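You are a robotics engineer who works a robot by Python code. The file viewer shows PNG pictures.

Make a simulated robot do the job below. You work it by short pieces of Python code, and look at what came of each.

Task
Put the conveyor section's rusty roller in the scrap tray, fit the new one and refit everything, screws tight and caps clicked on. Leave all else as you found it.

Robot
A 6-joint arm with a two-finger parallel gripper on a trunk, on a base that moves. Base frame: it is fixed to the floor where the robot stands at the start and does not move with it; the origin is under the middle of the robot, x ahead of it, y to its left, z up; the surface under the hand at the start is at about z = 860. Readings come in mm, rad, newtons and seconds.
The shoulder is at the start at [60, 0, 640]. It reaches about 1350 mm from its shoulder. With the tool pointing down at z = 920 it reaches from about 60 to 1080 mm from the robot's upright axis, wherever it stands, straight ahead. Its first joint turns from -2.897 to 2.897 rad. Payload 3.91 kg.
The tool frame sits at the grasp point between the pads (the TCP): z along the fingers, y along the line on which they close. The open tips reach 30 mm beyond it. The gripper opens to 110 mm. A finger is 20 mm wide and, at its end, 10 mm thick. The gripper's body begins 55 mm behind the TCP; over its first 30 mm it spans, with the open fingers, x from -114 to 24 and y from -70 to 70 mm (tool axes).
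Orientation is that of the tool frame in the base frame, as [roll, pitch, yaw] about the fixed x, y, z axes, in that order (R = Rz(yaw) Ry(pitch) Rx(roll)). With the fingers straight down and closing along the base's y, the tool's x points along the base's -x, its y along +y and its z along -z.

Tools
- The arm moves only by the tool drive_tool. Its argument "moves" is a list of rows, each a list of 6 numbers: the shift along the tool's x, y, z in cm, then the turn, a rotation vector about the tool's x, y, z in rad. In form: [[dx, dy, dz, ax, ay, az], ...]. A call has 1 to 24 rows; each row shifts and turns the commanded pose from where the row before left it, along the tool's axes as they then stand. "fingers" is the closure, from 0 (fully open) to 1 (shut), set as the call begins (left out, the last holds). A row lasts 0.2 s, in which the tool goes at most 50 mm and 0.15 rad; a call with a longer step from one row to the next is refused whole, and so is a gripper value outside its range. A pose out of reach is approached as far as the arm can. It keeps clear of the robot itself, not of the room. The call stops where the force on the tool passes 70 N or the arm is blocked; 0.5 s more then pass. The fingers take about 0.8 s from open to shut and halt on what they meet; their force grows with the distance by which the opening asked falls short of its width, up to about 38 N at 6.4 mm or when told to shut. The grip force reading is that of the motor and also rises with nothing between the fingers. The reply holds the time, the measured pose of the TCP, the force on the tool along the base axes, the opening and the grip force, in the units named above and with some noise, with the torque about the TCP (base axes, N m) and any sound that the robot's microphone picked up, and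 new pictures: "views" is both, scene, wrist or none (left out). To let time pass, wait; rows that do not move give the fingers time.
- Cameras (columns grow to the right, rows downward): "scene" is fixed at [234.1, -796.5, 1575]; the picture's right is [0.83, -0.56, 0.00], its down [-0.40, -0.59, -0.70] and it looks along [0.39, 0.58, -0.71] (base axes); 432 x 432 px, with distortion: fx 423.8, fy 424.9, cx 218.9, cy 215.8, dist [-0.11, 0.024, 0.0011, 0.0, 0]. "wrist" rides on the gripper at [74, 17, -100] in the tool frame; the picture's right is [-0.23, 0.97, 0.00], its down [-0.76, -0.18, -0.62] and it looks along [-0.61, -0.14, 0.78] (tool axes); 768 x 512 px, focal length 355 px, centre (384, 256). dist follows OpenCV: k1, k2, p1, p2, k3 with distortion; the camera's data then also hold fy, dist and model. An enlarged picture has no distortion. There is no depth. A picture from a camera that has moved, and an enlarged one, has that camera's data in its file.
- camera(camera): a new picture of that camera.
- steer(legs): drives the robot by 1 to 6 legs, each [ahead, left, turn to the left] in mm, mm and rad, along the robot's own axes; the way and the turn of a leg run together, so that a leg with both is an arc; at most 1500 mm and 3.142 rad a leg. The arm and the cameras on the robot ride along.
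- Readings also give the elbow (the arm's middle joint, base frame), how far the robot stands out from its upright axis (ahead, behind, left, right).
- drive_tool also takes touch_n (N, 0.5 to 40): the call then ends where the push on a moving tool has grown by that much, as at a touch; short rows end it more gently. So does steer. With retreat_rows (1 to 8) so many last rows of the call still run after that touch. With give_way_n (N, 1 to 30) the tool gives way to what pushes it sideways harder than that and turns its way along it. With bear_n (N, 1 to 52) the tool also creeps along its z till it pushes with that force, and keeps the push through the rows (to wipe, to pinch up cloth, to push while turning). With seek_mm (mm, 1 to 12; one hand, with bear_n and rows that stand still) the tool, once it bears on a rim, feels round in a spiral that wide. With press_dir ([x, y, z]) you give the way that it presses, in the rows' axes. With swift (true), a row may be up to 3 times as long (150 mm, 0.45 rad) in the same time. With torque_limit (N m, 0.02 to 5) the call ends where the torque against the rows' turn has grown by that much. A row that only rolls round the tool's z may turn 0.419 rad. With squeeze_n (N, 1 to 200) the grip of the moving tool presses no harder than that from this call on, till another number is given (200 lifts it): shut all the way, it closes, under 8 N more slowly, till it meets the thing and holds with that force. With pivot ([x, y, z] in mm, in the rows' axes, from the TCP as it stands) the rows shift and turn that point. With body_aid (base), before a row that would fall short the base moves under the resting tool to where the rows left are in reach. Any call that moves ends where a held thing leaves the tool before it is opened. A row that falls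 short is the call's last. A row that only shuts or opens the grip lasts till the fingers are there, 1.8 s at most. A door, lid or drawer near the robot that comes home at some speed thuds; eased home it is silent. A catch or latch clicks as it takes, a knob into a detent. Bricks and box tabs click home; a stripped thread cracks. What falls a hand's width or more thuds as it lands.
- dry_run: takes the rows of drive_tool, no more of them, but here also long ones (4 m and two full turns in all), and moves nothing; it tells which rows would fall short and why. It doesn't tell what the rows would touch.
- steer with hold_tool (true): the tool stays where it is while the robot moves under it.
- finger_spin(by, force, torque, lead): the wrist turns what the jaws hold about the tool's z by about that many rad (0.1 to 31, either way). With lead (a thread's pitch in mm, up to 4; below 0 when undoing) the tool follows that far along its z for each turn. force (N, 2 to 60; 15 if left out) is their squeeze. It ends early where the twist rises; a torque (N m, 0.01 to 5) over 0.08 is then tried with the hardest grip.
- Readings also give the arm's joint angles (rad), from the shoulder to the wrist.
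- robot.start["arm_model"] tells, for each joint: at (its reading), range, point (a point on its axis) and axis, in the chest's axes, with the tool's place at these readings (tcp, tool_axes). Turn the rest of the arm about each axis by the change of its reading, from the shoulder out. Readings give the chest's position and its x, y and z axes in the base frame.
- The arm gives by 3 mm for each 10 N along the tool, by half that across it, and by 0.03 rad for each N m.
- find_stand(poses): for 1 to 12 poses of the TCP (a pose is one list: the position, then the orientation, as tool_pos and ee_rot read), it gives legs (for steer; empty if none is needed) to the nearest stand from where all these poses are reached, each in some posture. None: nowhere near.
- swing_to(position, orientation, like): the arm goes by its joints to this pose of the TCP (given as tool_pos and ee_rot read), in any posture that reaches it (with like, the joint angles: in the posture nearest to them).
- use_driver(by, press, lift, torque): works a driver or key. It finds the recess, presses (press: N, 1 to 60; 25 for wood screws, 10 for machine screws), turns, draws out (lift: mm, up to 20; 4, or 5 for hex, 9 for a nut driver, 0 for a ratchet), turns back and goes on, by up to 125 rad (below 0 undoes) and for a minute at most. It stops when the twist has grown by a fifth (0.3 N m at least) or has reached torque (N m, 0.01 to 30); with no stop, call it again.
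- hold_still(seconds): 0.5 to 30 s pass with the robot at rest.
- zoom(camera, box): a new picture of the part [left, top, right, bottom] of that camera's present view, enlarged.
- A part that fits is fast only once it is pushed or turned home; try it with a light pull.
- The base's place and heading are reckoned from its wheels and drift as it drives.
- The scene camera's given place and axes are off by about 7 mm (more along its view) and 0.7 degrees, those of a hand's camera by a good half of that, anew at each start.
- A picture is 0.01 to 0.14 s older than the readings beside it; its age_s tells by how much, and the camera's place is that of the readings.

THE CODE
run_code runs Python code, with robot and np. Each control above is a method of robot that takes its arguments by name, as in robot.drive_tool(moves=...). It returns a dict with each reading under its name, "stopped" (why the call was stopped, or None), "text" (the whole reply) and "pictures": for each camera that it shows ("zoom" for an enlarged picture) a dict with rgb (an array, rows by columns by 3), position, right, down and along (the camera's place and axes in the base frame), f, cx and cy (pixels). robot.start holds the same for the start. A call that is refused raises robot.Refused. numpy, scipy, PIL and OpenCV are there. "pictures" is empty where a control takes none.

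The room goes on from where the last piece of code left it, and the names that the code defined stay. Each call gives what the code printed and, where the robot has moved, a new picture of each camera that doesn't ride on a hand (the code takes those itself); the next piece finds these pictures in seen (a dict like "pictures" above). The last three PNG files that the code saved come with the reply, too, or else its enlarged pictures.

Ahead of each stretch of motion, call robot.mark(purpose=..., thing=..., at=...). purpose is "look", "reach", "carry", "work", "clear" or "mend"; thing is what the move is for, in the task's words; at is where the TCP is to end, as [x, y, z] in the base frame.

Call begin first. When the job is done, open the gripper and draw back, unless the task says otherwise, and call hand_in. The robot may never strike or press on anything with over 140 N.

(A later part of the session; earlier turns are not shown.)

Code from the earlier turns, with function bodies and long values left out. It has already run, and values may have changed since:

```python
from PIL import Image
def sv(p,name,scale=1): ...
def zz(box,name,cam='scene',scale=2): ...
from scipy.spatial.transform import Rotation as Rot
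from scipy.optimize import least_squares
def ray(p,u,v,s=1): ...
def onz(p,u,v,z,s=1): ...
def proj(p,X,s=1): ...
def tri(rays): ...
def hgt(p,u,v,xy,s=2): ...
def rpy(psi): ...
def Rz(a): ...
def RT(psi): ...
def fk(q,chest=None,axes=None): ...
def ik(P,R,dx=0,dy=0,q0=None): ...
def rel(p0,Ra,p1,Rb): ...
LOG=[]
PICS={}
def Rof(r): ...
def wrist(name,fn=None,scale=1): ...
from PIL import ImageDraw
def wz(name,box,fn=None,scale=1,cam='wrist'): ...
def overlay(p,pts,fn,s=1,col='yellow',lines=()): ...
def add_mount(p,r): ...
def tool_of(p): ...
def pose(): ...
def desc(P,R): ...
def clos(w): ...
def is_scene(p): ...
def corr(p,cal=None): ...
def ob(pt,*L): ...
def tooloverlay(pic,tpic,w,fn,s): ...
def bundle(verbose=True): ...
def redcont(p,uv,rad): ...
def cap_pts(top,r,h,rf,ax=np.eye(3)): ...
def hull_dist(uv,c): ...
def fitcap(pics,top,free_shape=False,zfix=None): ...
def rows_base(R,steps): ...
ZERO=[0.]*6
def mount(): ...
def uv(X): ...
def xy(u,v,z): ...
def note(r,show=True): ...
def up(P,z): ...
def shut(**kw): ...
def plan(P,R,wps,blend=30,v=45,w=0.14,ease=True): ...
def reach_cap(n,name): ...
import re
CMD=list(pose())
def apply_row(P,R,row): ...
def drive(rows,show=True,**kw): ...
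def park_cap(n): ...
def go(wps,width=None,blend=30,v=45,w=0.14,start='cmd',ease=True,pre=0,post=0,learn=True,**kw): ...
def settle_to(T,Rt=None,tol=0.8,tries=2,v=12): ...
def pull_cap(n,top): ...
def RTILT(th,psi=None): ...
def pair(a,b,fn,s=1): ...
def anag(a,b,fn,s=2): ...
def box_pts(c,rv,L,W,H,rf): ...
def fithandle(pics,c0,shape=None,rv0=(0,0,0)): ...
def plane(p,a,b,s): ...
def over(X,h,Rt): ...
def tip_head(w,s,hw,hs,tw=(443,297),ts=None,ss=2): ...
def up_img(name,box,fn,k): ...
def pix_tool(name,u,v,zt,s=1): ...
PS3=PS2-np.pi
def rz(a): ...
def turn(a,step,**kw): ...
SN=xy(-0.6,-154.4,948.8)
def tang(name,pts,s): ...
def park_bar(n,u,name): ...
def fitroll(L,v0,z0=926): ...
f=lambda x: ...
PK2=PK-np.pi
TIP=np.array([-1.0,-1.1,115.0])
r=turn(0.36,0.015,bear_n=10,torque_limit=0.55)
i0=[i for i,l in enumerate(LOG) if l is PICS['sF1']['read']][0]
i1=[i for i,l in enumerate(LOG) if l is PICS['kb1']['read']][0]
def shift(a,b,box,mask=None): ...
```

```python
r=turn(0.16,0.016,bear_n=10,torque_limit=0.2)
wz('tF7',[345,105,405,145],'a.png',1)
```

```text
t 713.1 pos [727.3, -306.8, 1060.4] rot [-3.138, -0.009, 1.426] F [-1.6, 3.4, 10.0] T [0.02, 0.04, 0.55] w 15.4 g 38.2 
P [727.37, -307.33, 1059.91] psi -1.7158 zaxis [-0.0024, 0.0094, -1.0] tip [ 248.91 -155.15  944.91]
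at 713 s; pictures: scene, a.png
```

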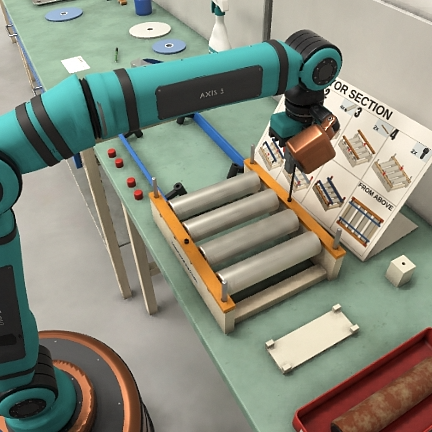

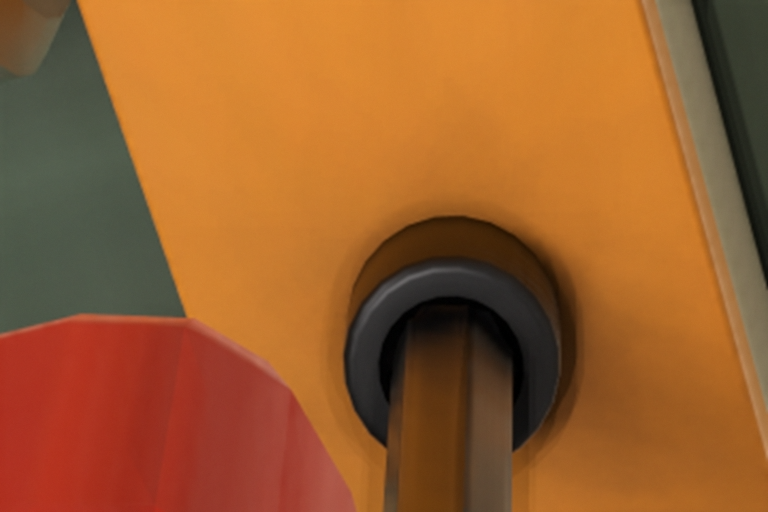

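```python
P,R=pose(); CMD[0]=P+[0,0,-2.5]; CMD[1]=R
robot.mark(purpose='clear',thing='hex key out of the far screw',at=(P+[0,0,14]).tolist())
r=drive([[0,0,-0.3,0,0,-0.035],[0,0,-0.5,0,0,0],[0,0,-0.8,0,0,0]],touch_n=20)
P,R=pose(); print(desc(P,R),'tip',uv(P+R@TIP))
wz('tF8s',[274,176,306,208],None,2,cam='scene'); anag('sF1s','tF8s','b.png',2)
if not r['stopped']:
    R1=RT(1.5); T=over(SN,7,R1)
    robot.mark(purpose='carry',thing='hex key to the near screw',at=T.tolist())
    r=go([(xy(240,-155,1098),RT(-1.55)),(xy(125,-155,1102),RT(0.0)),(xy(8,-154.5,1098),RT(1.4)),(T,R1,12)],blend=20,w=0.15)
    wz('tN3',[345,105,405,145],'a.png',1)
    wz('tN3s',[172,218,204,250],'c.png',2,cam='scene')
```

```text
t 714.6 pos [726.1, -306.8, 1060.9] rot [-3.136, -0.009, 1.442] F [0.3, 1.6, -5.1] T [0.06, -0.09, 0.06] w 15.3 g 37.9 STOP
   > stopped in row 3: the force on the tool changed by as much as was asked; the commanded pose now lies on the row's line, as far along as the tool got
    meas-cmd [  0.07  -0.21  -0.     2.71   0.96 -15.86]
P [727.45, -307.56, 1060.13] psi -1.6967 zaxis [-0.0032, 0.0122, -0.9999] tip [ 248.91 -155.1   945.13]
at 715 s; pictures: scene, b.png
```

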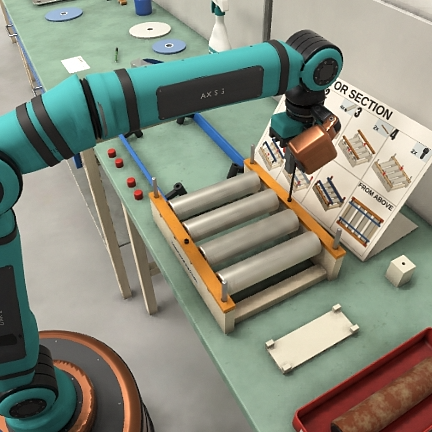

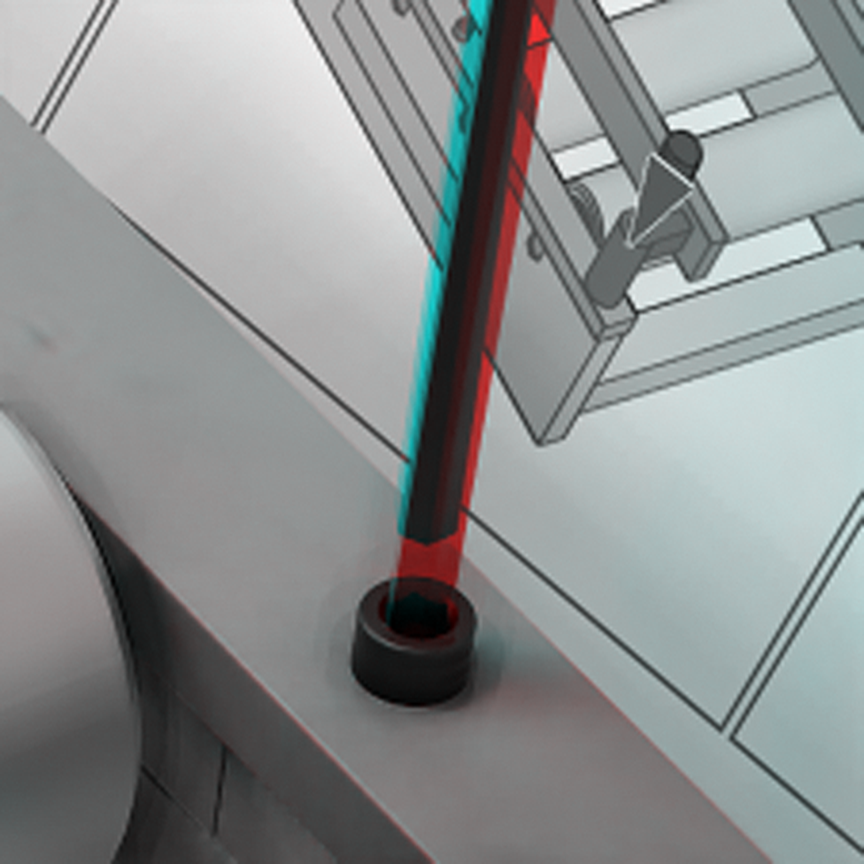

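```python
r=drive([[0,0,0.1,0,0,-0.045],[0,0,-0.2,0,0,-0.005],[0,0,-0.4,0,0,0],[0,0,-0.5,0,0,0],[0,0,-0.5,0,0,0]],touch_n=12)
P,R=pose(); print(desc(P,R),'tip',uv(P+R@TIP))
wz('tF8s',[274,176,306,208],None,2,cam='scene'); anag('sF1s','tF8s','b.png',2)
wz('tF8',[345,105,405,145],'a.png',1)
```

```text
t 716.1 pos [728.7, -307.4, 1075.7] rot [-3.135, -0.005, 1.491] F [0.5, -0.2, 0.0] T [0.0, 0.02, -0.01] w 15.3 g 37.4 
    meas-cmd [  0.81  -1.59   1.47  -4.14   1.23 -19.72]
P [728.23, -309.08, 1076.6] psi -1.6505 zaxis [-0.0035, 0.0053, -1.0] tip [ 249.87 -157.39  961.6 ]
at 716 s; pictures: scene, b.png, a.png
```

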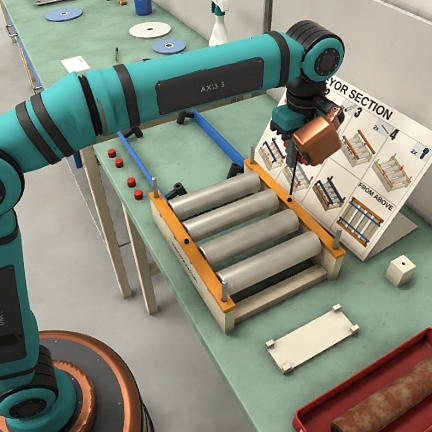

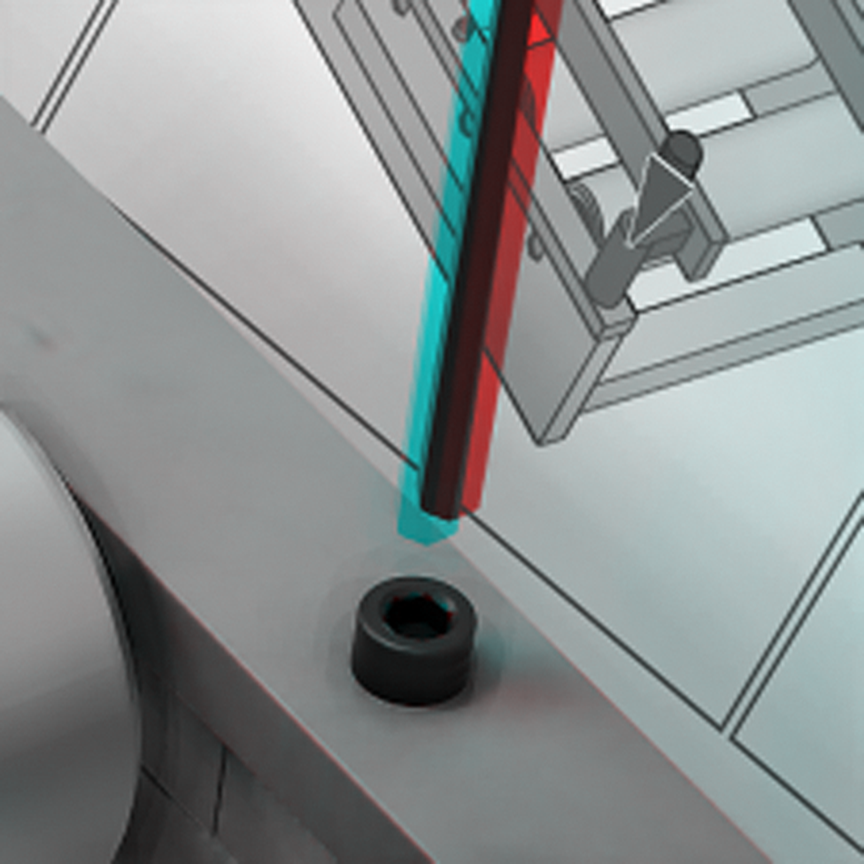

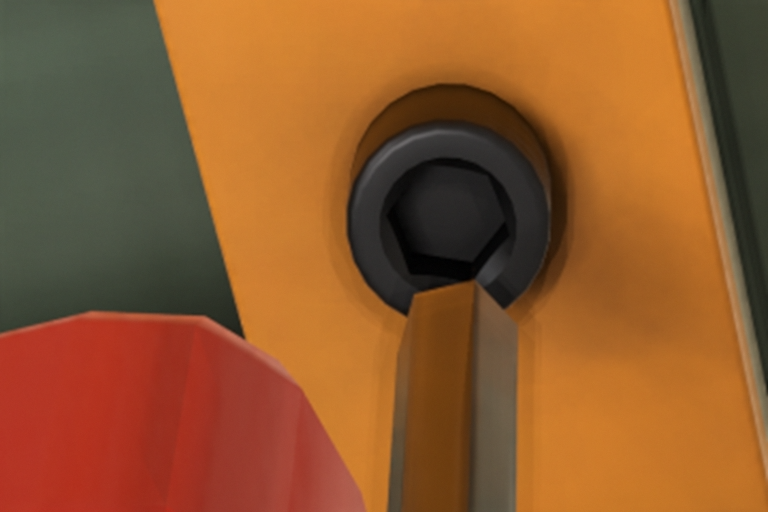

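```python
TIP=pix_tool('tF8',455,334,115.0); print(TIP)
P,R=pose(); CMD[1]=Rot.from_rotvec([0,0,-0.0197]).as_matrix()@CMD[1]
R1=RT(1.5); T=over(SN,7,R1)
robot.mark(purpose='carry',thing='hex key to the near screw',at=T.tolist())
r=go([(xy(238,-156,1098),RT(-1.5)),(xy(125,-155,1102),RT(0.0)),(xy(8,-154.5,1096),RT(1.4)),(T,R1,12)],blend=20,w=0.15)
wz('tN3',[345,105,405,145],'a.png',1)
wz('tN3s',[172,218,204,250],'c.png',2,cam='scene')
```

```text
[ -0.24  -0.3  115.  ]
    meas-cmd [-1.89  2.32  0.48 -4.89 -0.25 -3.82]
t 721.8 pos [474.6, -284.5, 1070.6] rot [-3.14, -0.005, -1.645] F [-0.4, 0.1, -0.6] T [-0.03, 0.02, 0.0] w 15.3 g 38.3 
    meas-cmd [-2.72  2.5   1.11 -4.04 -0.28 -0.4 ]
  rows 25 P [474.13, -284.6, 1071.91] psi 1.4996 zaxis [0.0003, -0.004, -1.0] uv [  -3.8  -152.36 1071.91]
at 722 s; pictures: scene, a.png, c.png
```

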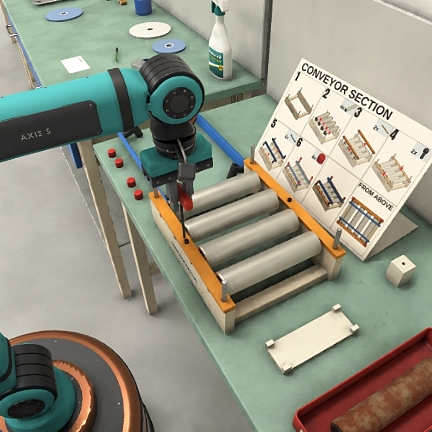

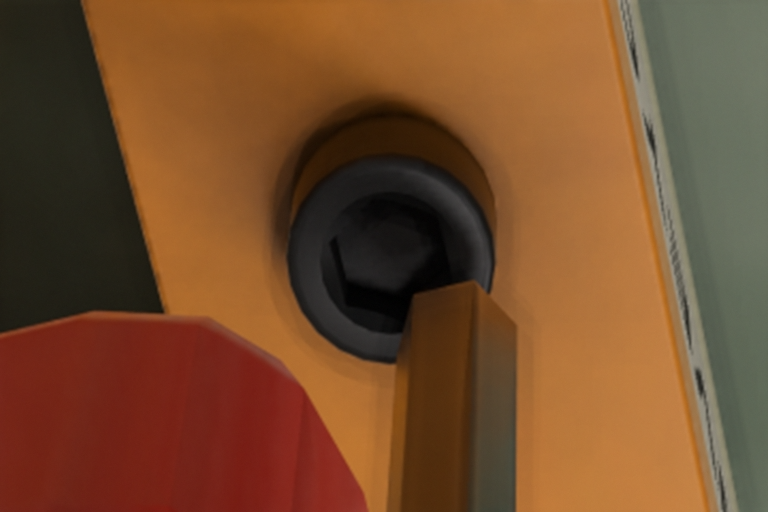

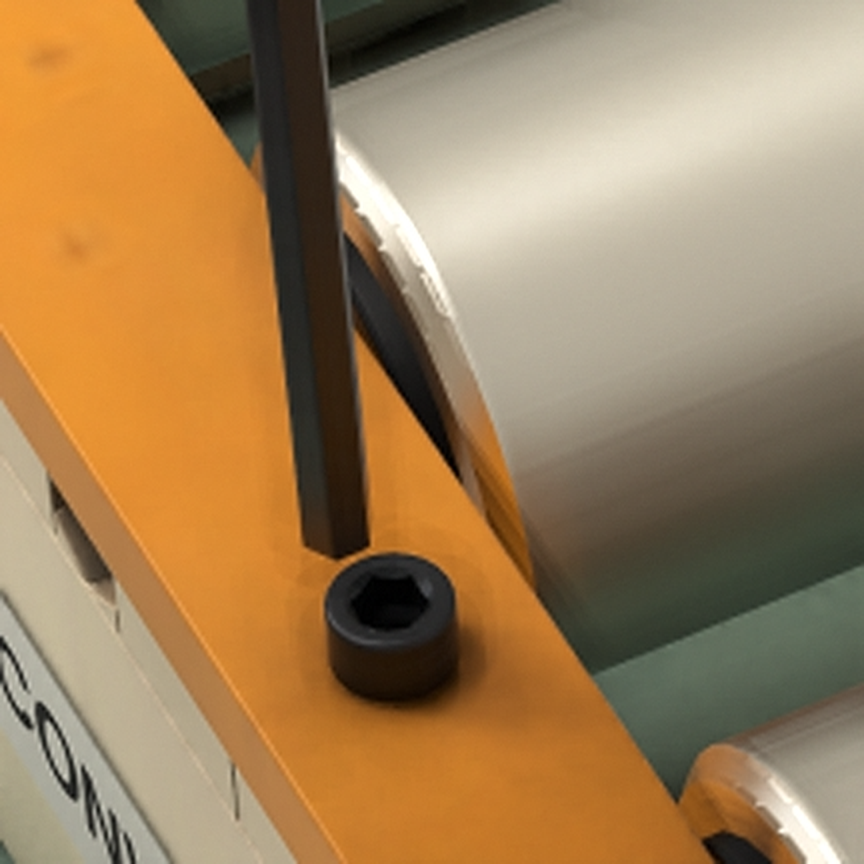

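```python
H,Tp=tip_head('tN3','tN3s',(391,259),(391,601),tw=(455,334),ts=(336,533))
print(H-Tp)
```

```text
head [  -0.64 -153.94  948.83] [0.13 0.13] tip [  -3.63 -152.26  956.3 ] [0.27 0.27] tip in tool [ -0.56  -0.11 115.61] head-tip (uv) [ 2.99 -1.68 -7.48]
[ 2.85 -1.91 -7.48]
at 722 s; pictures: none, as the robot has not moved
```

```python
P0,R0_=pose(); tip0=P0+R0_@TIP; goal=tip0+(H-Tp)
robot.mark(purpose='work',thing='near screw: set the key and tighten',at=(P0+(H-Tp)+[0,0,-3]).tolist())
r=drive(rows_base(CMD[1],[[1.7,-1.15,-3.5]]))
P,R=pose(); e=goal-(P+R@TIP); print('left',e)
r=drive(rows_base(CMD[1],[[e[0]*0.8,e[1]*0.8,-1.2]]+[[0,0,-1.5]]*5),touch_n=4)
P,R=pose(); print(desc(P,R),'tip',uv(P+R@TIP),'left',goal-(P+R@TIP))
wz('tN4',[345,105,405,145],'a.png',1)
wz('tN4s',[172,218,204,250],'c.png',2,cam='scene')
```

```text
t 722.4 pos [476.9, -286.4, 1067.0] rot [-3.141, -0.005, -1.645] F [0.4, 0.2, -1.0] T [-0.02, 0.0, -0.01] w 15.3 g 38.1 
    meas-cmd [-1.02  1.01 -1.3  -4.79  1.45 -2.04]
left [ 0.59 -0.   -1.95]
t 723.9 pos [478.0, -287.7, 1064.6] rot [-3.14, -0.005, -1.645] F [0.5, 0.8, -0.4] T [0.02, 0.01, 0.01] w 15.3 g 38.0 STOP
   > stopped in row 5: the force on the tool changed by as much as was asked; the commanded pose now lies on the row's line, as far along as the tool got
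    meas-cmd [-0.46  0.36  0.   -4.5  -1.31 -1.49]
P [477.62, -287.02, 1065.07] psi 1.4985 zaxis [0.0013, -0.005, -1.0] tip [   0.35 -154.82  950.07] left [-0.76  0.62 -0.63]
at 724 s; pictures: scene, a.png, c.png
```

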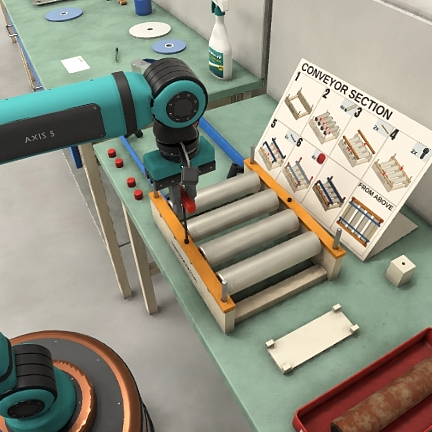

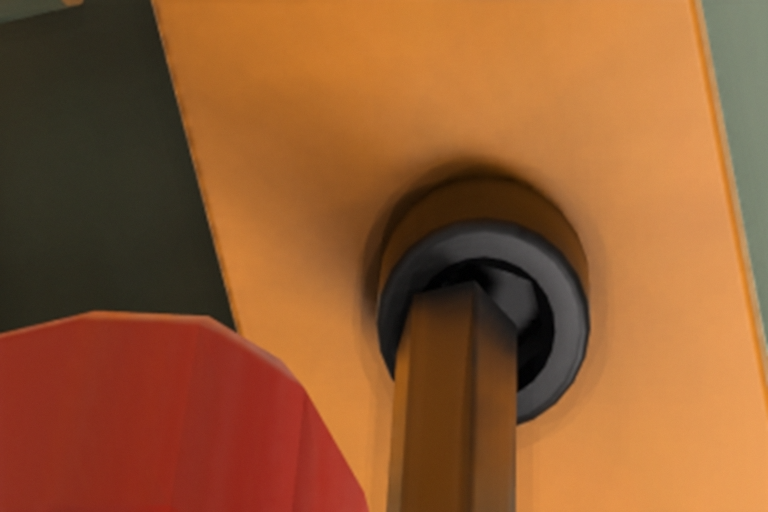

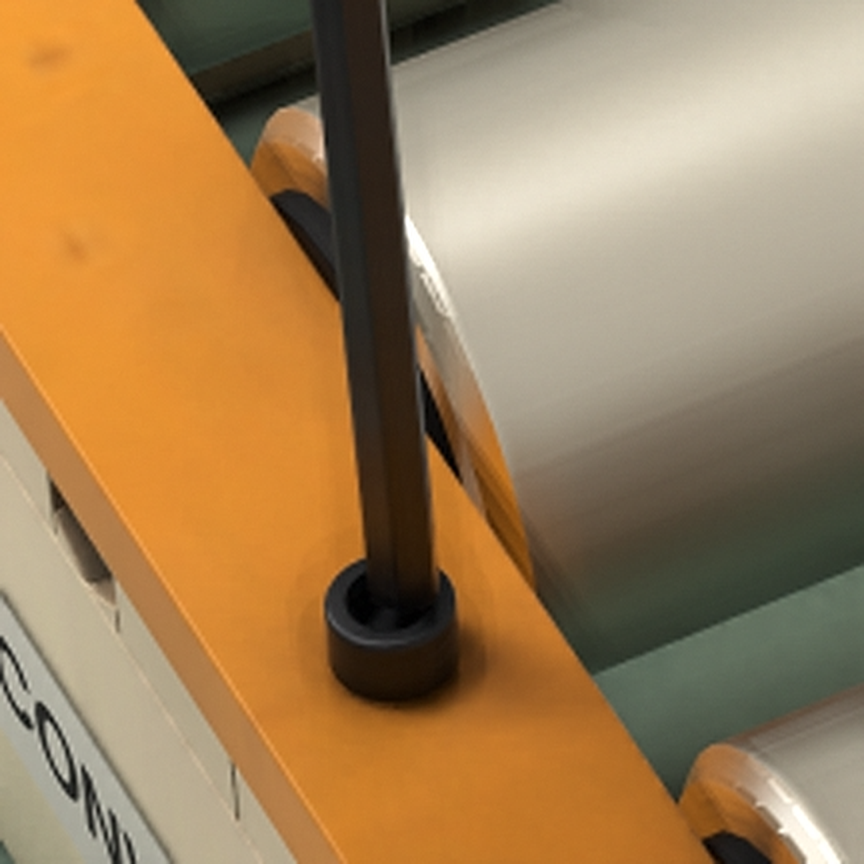

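```python
d=pix_tool('tN4',484,323,115.4)-pix_tool('tN4',455,334,115.0); print(d)
r=drive([[d[0]/20,d[1]/20,0,0,0,0]]*2+[ZERO]*2,bear_n=4)
P,R=pose(); print(desc(P,R),'tip',uv(P+R@TIP))
wz('tN5',[345,105,405,145],'a.png',1)
```

```text
[0.05 1.37 0.4 ]
t 725.1 pos [477.0, -286.8, 1061.5] rot [-3.139, -0.003, -1.643] F [0.9, 1.5, 2.6] T [0.11, -0.07, -0.01] w 15.3 g 38.1 
   > mean force: [-0.19, 0.51, 0.85]
    meas-cmd [-0.65 -1.    0.   -5.84 -4.23 -0.73]
P [476.06, -288.34, 1062.14] psi 1.4992 zaxis [0.0043, -0.0063, -1.0] tip [  -0.76 -156.38  947.14]
at 725 s; pictures: scene, a.png
```

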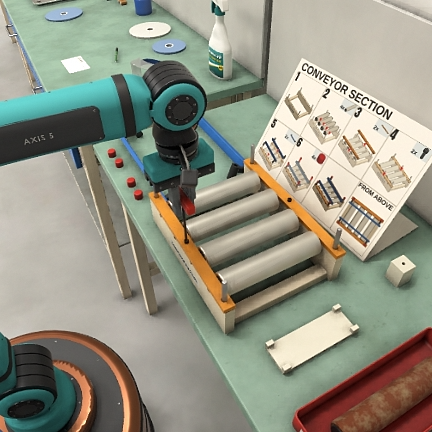

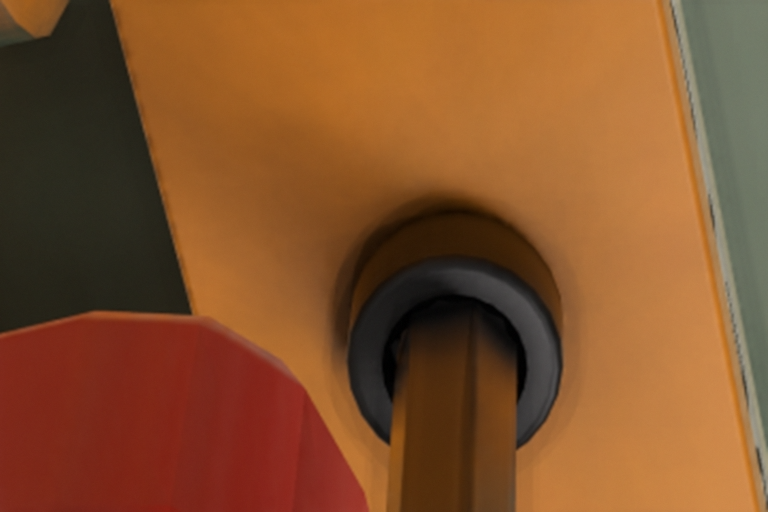

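```python
r=turn(2.9,0.0605,bear_n=10,torque_limit=0.25)
wz('tN6',[345,105,405,145],'a.png',1)
wz('tN6s',[172,218,204,250],None,2,cam='scene')
anag('sN1s','tN6s','b.png',2)
```

```text
t 730.4 pos [476.4, -286.1, 1059.7] rot [-3.137, -0.009, -3.09] F [-2.1, 1.8, 10.7] T [0.16, 0.25, -0.02] w 15.3 g 38.1 
t 735.6 pos [476.8, -285.9, 1059.5] rot [-3.138, -0.003, 1.747] F [-0.7, 3.3, 8.8] T [0.34, 0.11, -0.01] w 15.3 g 37.7 
P [478.42, -287.33, 1060.07] psi -1.3920 zaxis [-0.0028, 0.0032, -1.0] tip [   0.1  -154.71  945.07]
at 736 s; pictures: scene, a.png, b.png
```

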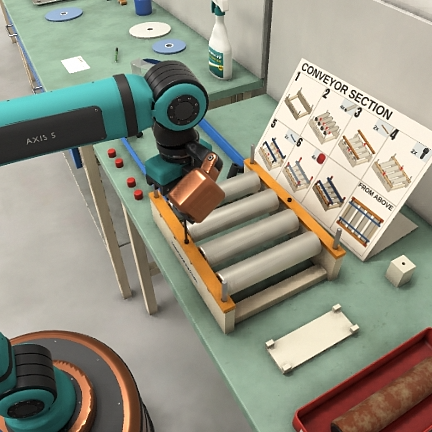

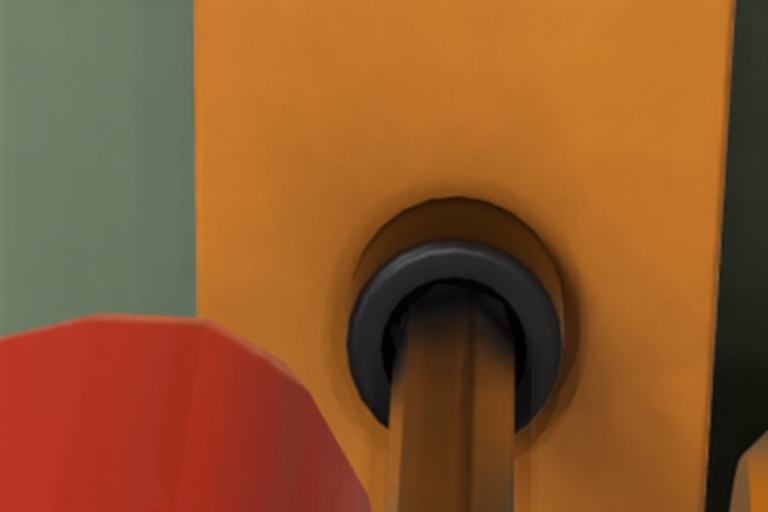

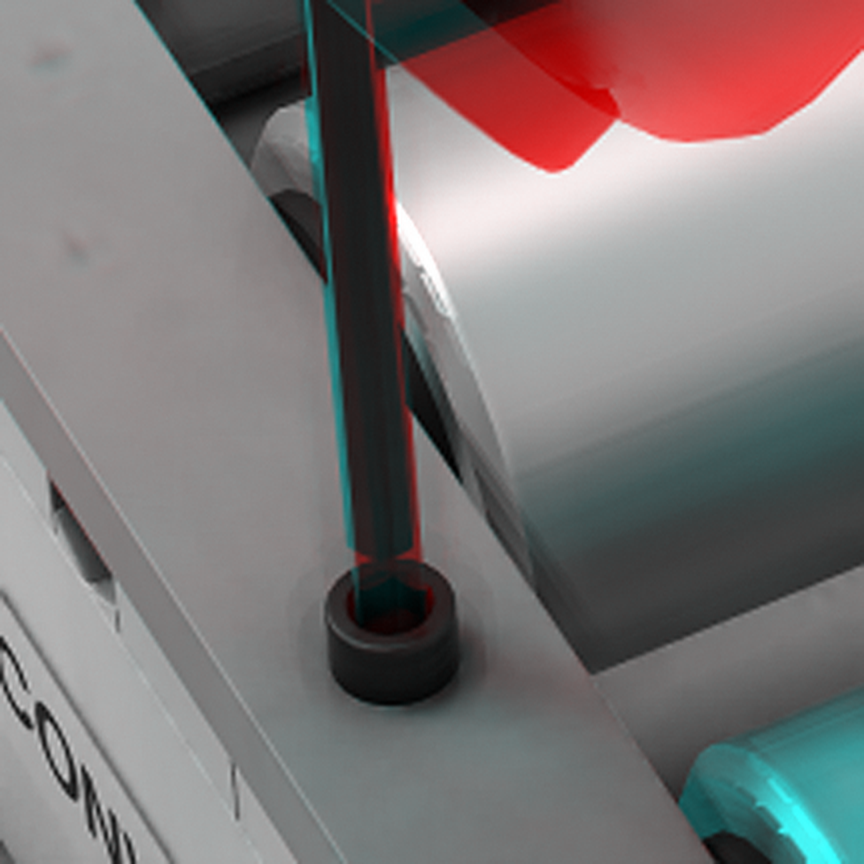

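```python
print([l for l in r['text'].split('\n') if 'joints allow' in l])
al=float(re.search(r'z of: \[([-\d.]+)',r['text']).group(1))
r=turn(min(1.25,al-0.12),0.053,bear_n=10,torque_limit=0.42)
print([l for l in r['text'].split('\n') if 'joints allow' in l])
wz('tN7',[345,105,405,145],'a.png',1)
wz('tN7s',[172,218,204,250],None,2,cam='scene')
anag('sN1s','tN7s','b.png',2)
```

```text
["joints allow a turn about the tool's z of: [1.745, -4.189]"]
t 743.3 pos [478.1, -286.2, 1058.9] rot [3.14, 0.008, 0.506] F [0.7, 2.3, 11.7] T [0.04, 0.16, 0.39] w 15.3 g 38.2 
P [478.34, -287.28, 1061.51] psi -2.6362 zaxis [-0.0066, -0.0063, -1.0] tip [  -0.46 -155.37  946.52]
["joints allow a turn about the tool's z of: [0.524, -5.411]"]
at 743 s; pictures: scene, a.png, b.png
```

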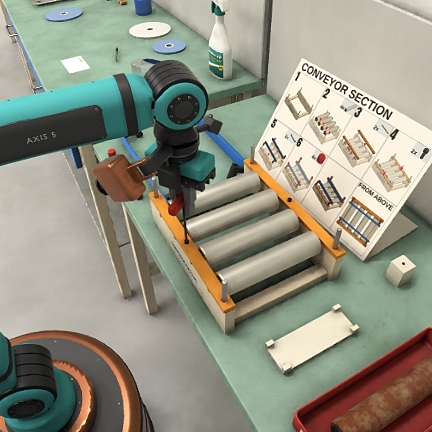

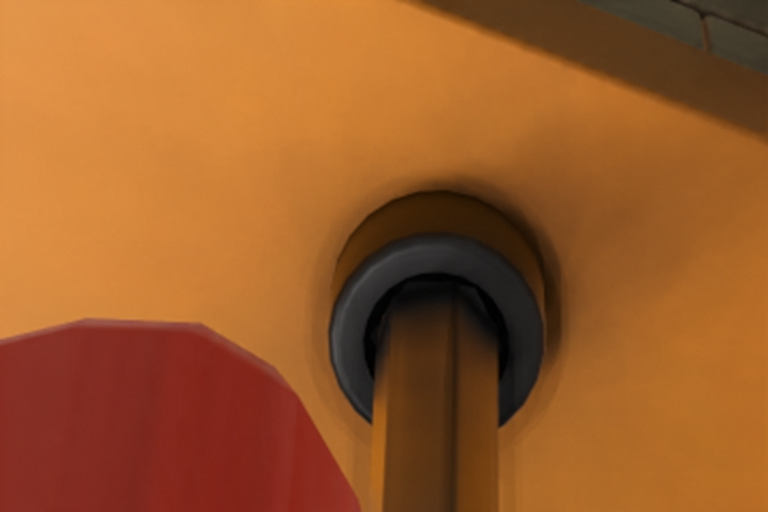

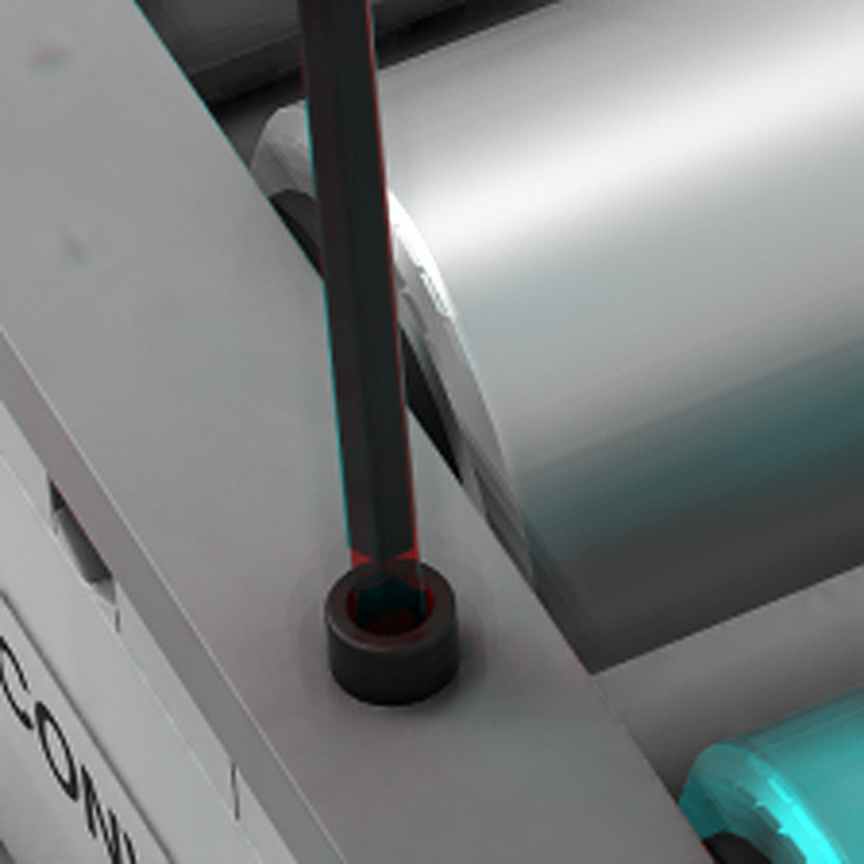

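```python
r=turn(0.27,0.02,bear_n=10,torque_limit=0.22)
wz('tN8',[345,105,405,145],'a.png',1)
```

```text
t 748.3 pos [477.8, -286.3, 1058.9] rot [3.138, 0.004, 0.253] F [1.6, 2.1, 7.6] T [0.19, 0.14, 0.59] w 15.4 g 38.3 
P [478.58, -287.82, 1061.1] psi -2.8880 zaxis [-0.0012, -0.0056, -1.0] tip [   0.47 -155.68  946.1 ]
at 748 s; pictures: scene, a.png
```

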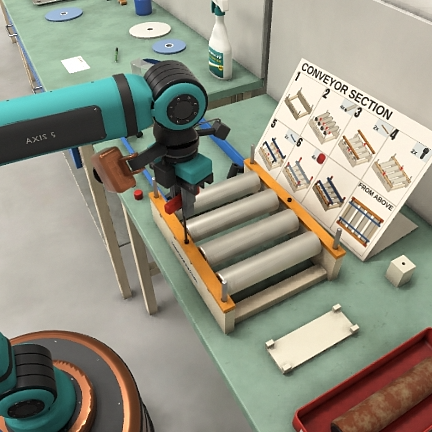

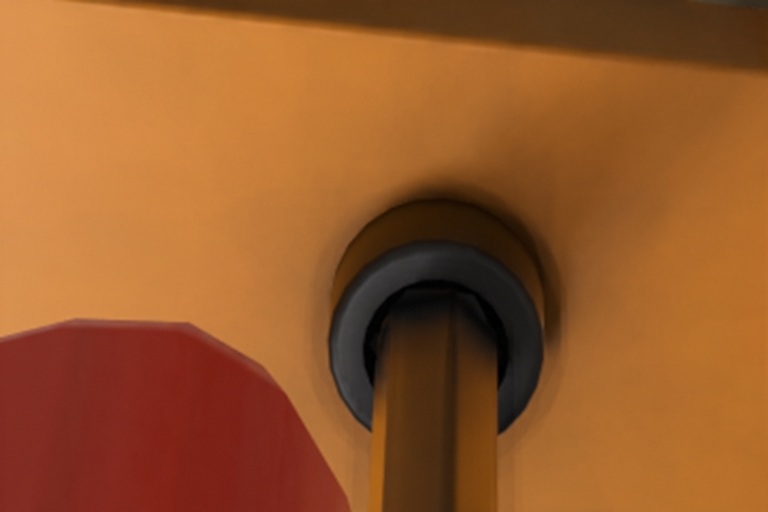

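```python
P,R=pose(); CMD[0]=P+[0,0,-2.3]; CMD[1]=Rot.from_rotvec([0,0,-0.018]).as_matrix()@R
robot.mark(purpose='clear',thing='hex key out of the near screw',at=(P+[0,0,14]).tolist())
r=drive([[0,0,-0.1,0,0,-0.05],[0,0,-0.1,0,0,-0.035],[0,0,-0.3,0,0,0],[0,0,-0.5,0,0,0],[0,0,-0.7,0,0,0]],touch_n=20)
P,R=pose(); print(desc(P,R),'tip',uv(P+R@TIP))
wz('tN9s',[172,218,204,250],None,2,cam='scene'); anag('sN1s','tN9s','b.png',2)
wz('tN9',[345,105,405,145],'a.png',1)
wz('chkA2',[195,255,267,327],None,cam='scene'); wz('chkB2',[295,210,367,282],None,cam='scene')
anag('ZA','chkA2','t1.png',1.6); anag('ZB','chkB2','t2.png',1.6)
Image.fromarray(np.hstack([np.asarray(Image.open('t1.png')),np.asarray(Image.open('t2.png'))])).save('c.png')
import os; os.remove('t1.png'); os.remove('t2.png')
```

```text
t 749.9 pos [477.6, -286.5, 1074.2] rot [3.135, 0.004, 0.31] F [0.1, -0.3, 0.1] T [0.01, 0.03, -0.01] w 15.3 g 37.8 
    meas-cmd [-1.23  1.6  -1.12 -2.79  0.35 -9.67]
P [477.37, -286.13, 1074.68] psi -2.8306 zaxis [-0.0017, -0.0083, -1.0] tip [  -0.91 -154.42  959.69]
at 750 s; pictures: scene, b.png, a.png, c.png
```

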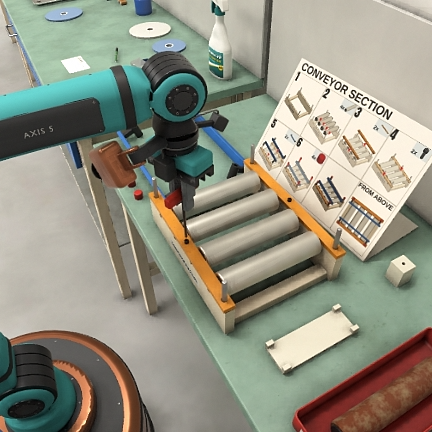

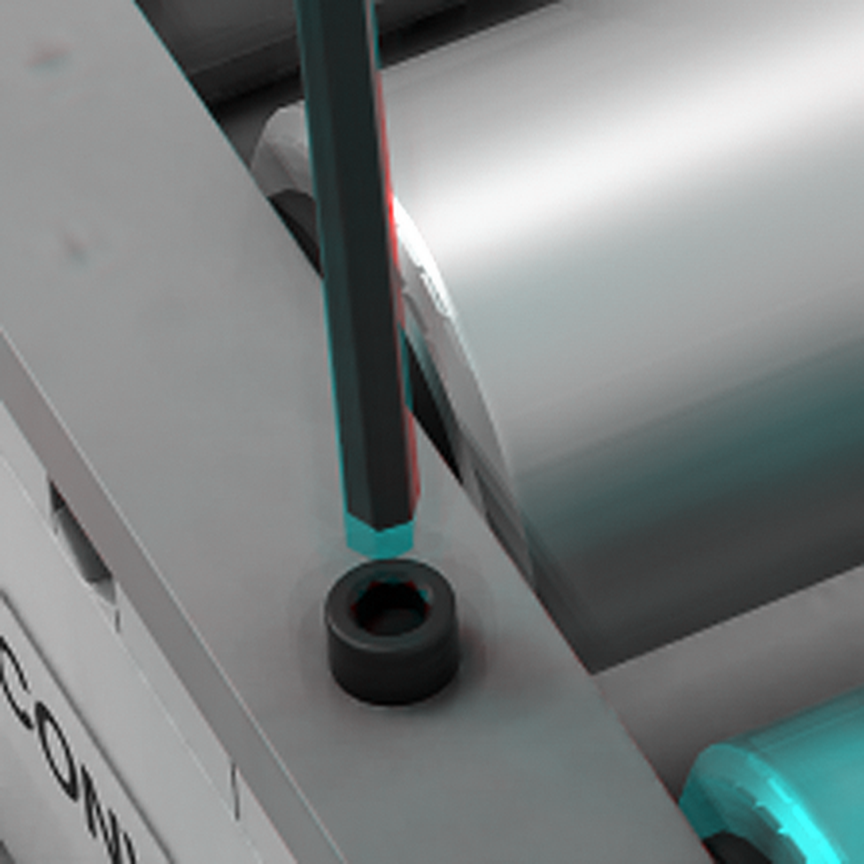

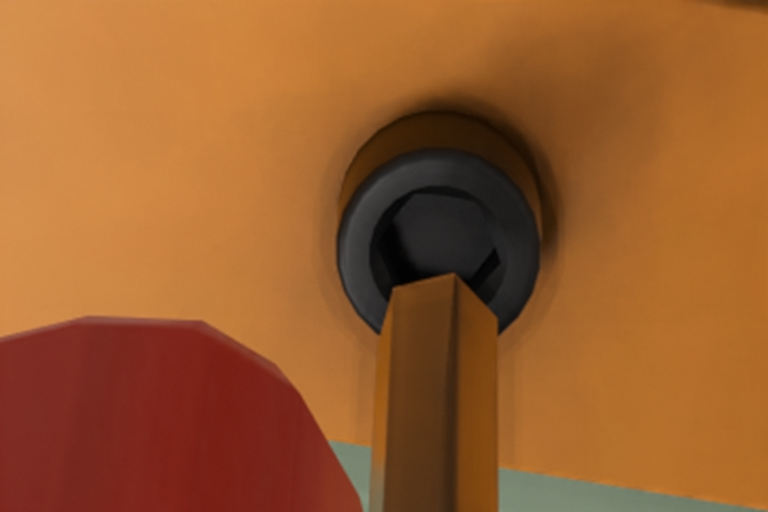

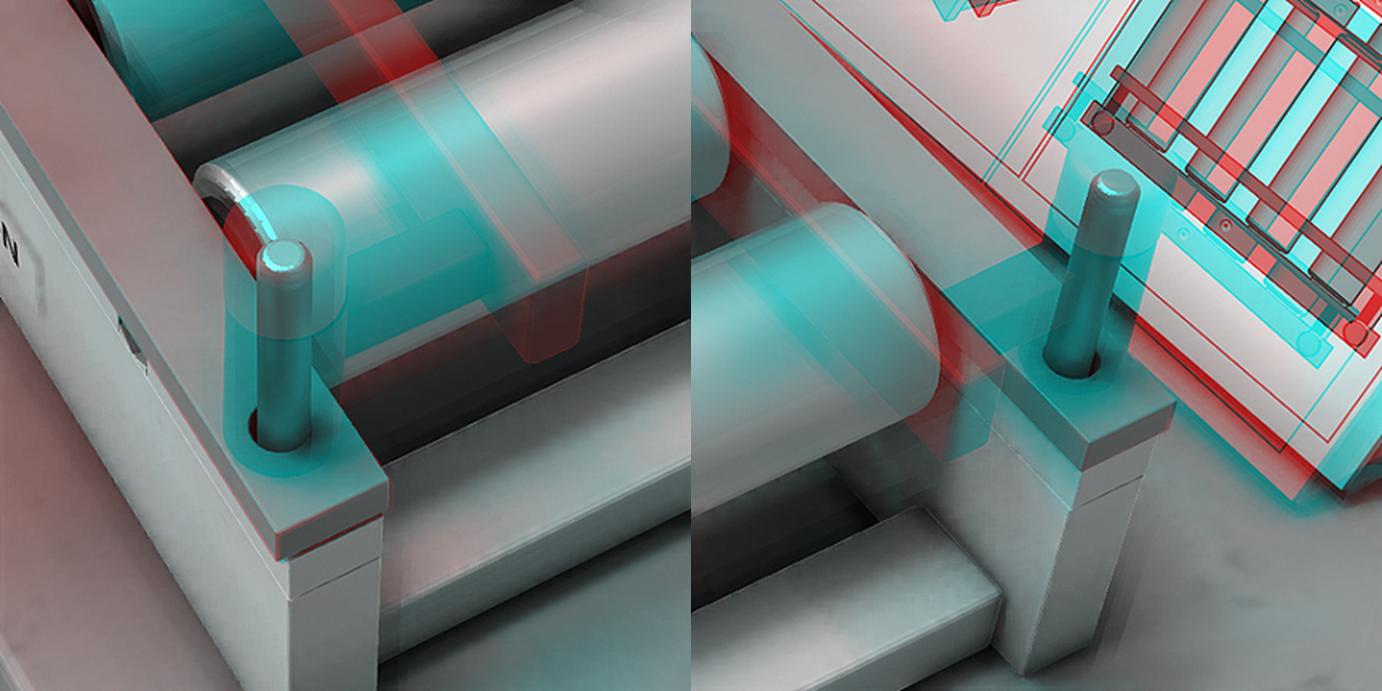

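```python
wz('endA',[214,296,244,326],'a.png',2,cam='scene')
up_img('ZA',(114,246,294,426),'b.png',5)
wz('chkC2',[135,150,207,222],None,cam='scene'); anag('ZC','chkC2','c.png',2)
```

```text
at 750 s; pictures: a.png, b.png, c.png
```

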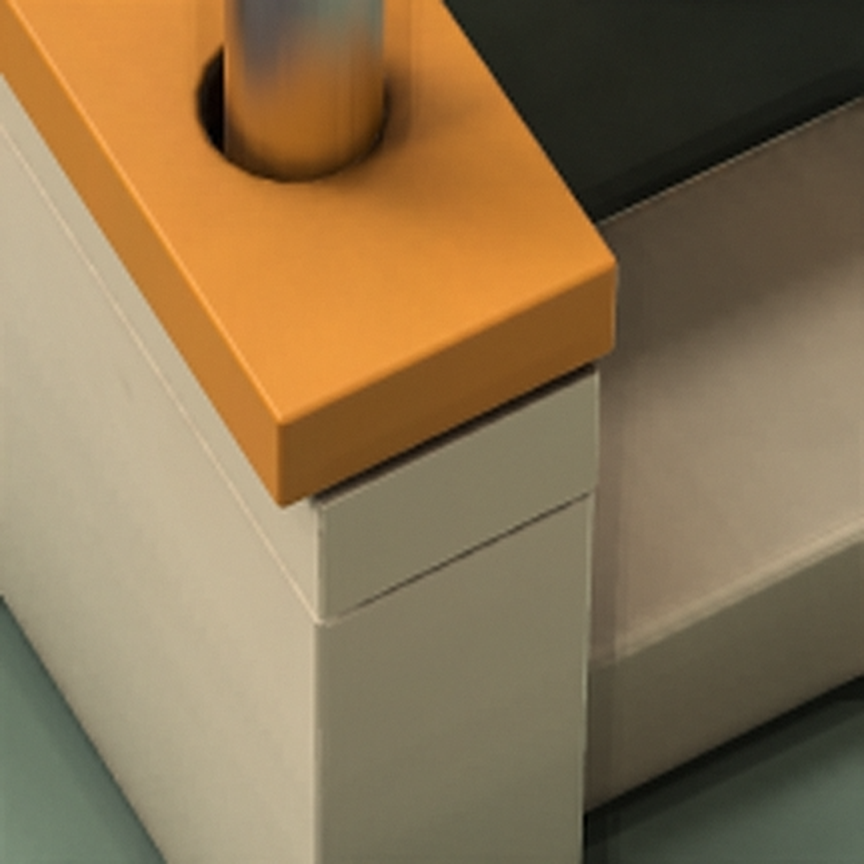

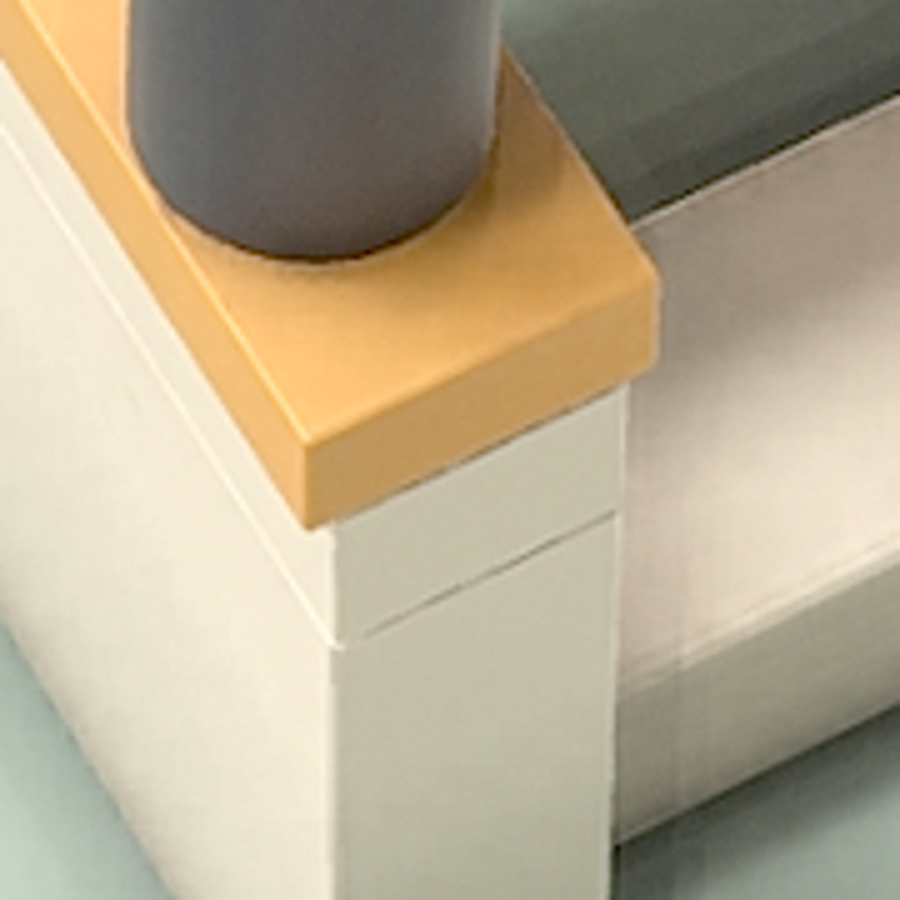

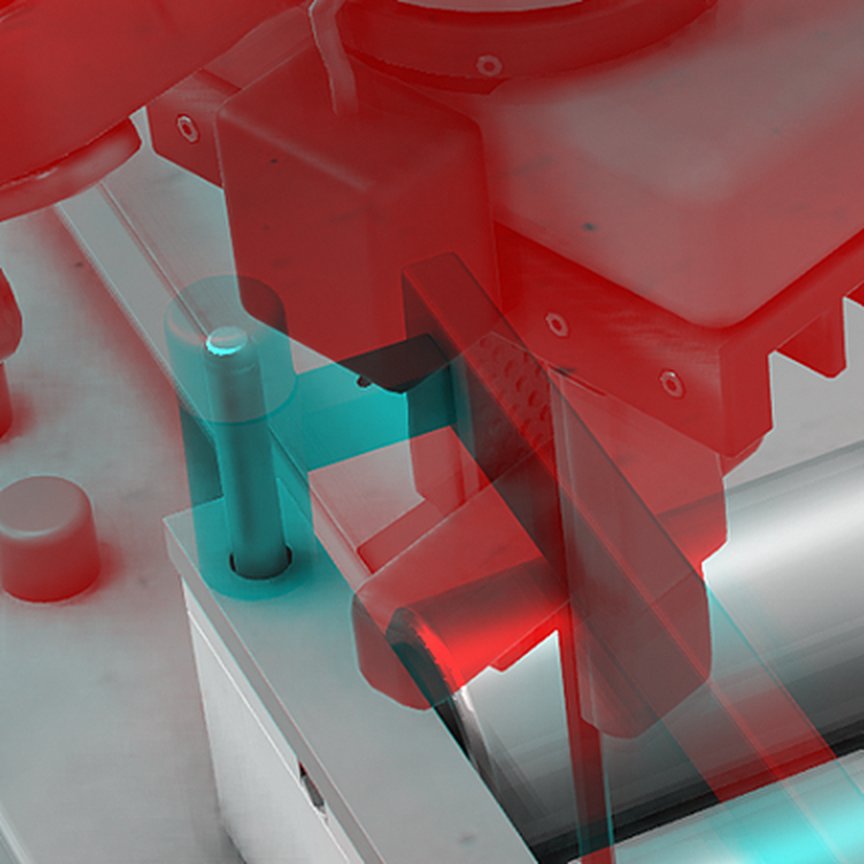

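```python
p=wz('camb',[80,110,220,250],None,cam='scene'); q=corr(p); P,R=pose()
im=Image.fromarray(p['rgb'].astype(np.uint8)).resize((1080,1080),Image.LANCZOS); d=ImageDraw.Draw(im)
C=np.array([[-0.23,0.97,0],[-0.76,-0.18,-0.62],[-0.61,-0.14,0.78]]).T; c0=np.array([74,17,-100.])
import itertools
def boxpts(a,b,z0,z1): return np.array([c0+C@[sx*a,sy*b,z] for sx,sy,z in itertools.product([-1,1],[-1,1],[z0,z1])])
pts=boxpts(22,22,-50,0)
px=(np.array([proj(q,P+R@x) for x in pts])+0.5)*2.5
for i,j in itertools.combinations(range(8),2):
    if bin(i^j).count('1')==1: d.line([tuple(px[i]),tuple(px[j])],fill=(255,255,0))
im.save('a.png')
for psi in [PS3,-1.5,-1.4,PK2]:
    X=np.array([uv(xy(369,-395,977)+RT(psi)@x) for x in pts])
    face=337.2+(X[:,2]-859)*(423.3-337.2)/(1100.3-859)
    print(round(psi,2),[(int(a[0]),int(a[1]),int(a[2]),int(f-a[0])) for a,f in zip(X,face)])
```

```text
-1.65 [(375, -268, 1102, 48), (368, -299, 1063, 41), (367, -302, 1129, 66), (360, -332, 1090, 59), (418, -278, 1102, 5), (411, -309, 1063, -1), (410, -312, 1129, 23), (403, -342, 1090, 16)]
-1.5 [(356, -269, 1102, 67), (354, -300, 1063, 55), (353, -303, 1129, 79), (351, -334, 1090, 68), (400, -272, 1102, 23), (398, -304, 1063, 11), (397, -307, 1129, 36), (395, -338, 1090, 24)]
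-1.4 [(344, -270, 1102, 79), (345, -302, 1063, 65), (344, -305, 1129, 88), (345, -336, 1090, 74), (388, -270, 1102, 35), (388, -301, 1063, 21), (388, -304, 1129, 45), (389, -335, 1090, 30)]
-1.3 [(331, -274, 1102, 92), (335, -305, 1063, 74), (335, -308, 1129, 97), (339, -339, 1090, 80), (375, -268, 1102, 48), (379, -300, 1063, 30), (379, -303, 1129, 54), (383, -334, 1090, 36)]
at 750 s; pictures: a.png
```

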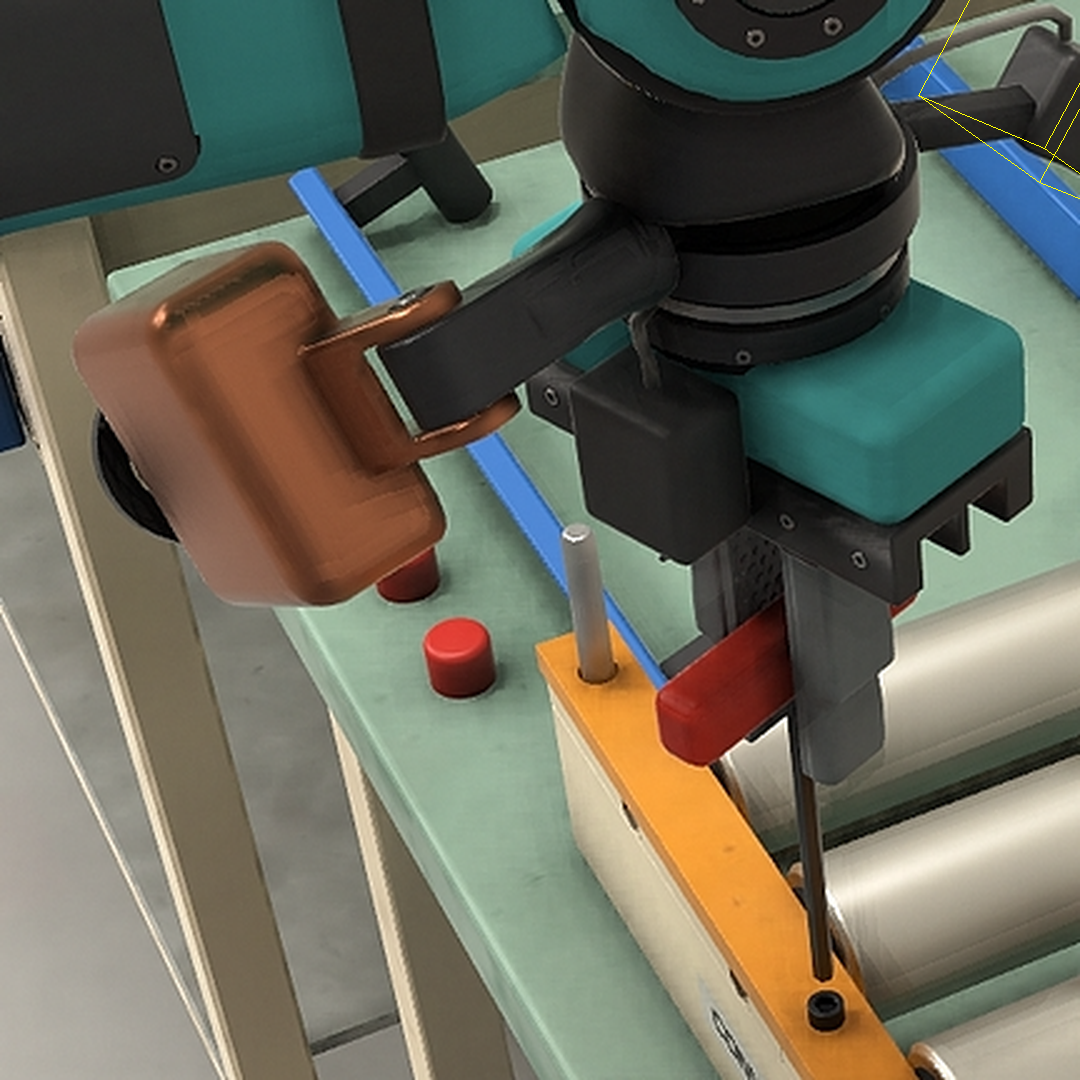

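```python
TIP=pix_tool('tN9',435,328,115.8); print(TIP)
HOLE=xy(368.5,-395.2,909.6)
R1=RT(-1.48); T=over(HOLE,10,R1)
robot.mark(purpose='carry',thing='hex key back to its stand',at=over(HOLE,-45,R1).tolist())
r=go([(xy(15,-170,1100),RT(-2.7)),(xy(200,-385,1102),RT(-1.9)),(xy(345,-396,1075),R1),(T+[0,0,14],R1),(T,R1,12)],blend=30,w=0.15)
wz('kb4',[345,105,405,145],'a.png',1)
wz('kb4s',[392,245,424,277],'b.png',2,cam='scene')
```

```text
[ -0.03  -1.2  115.8 ]
t 753.4 pos [822.3, -558.6, 1035.9] rot [3.139, 0.0, 1.652] F [0.4, -0.1, -0.2] T [-0.02, -0.01, 0.01] w 15.3 g 38.3 
    meas-cmd [-4.73 -4.6  -0.44  2.59 -4.35 -9.9 ]
  rows 15 P [822.86, -560.18, 1034.96] psi -1.4899 zaxis [0.0044, 0.0026, -1.0] uv [ 365.33 -399.92 1034.96]
at 753 s; pictures: scene, a.png, b.png
```

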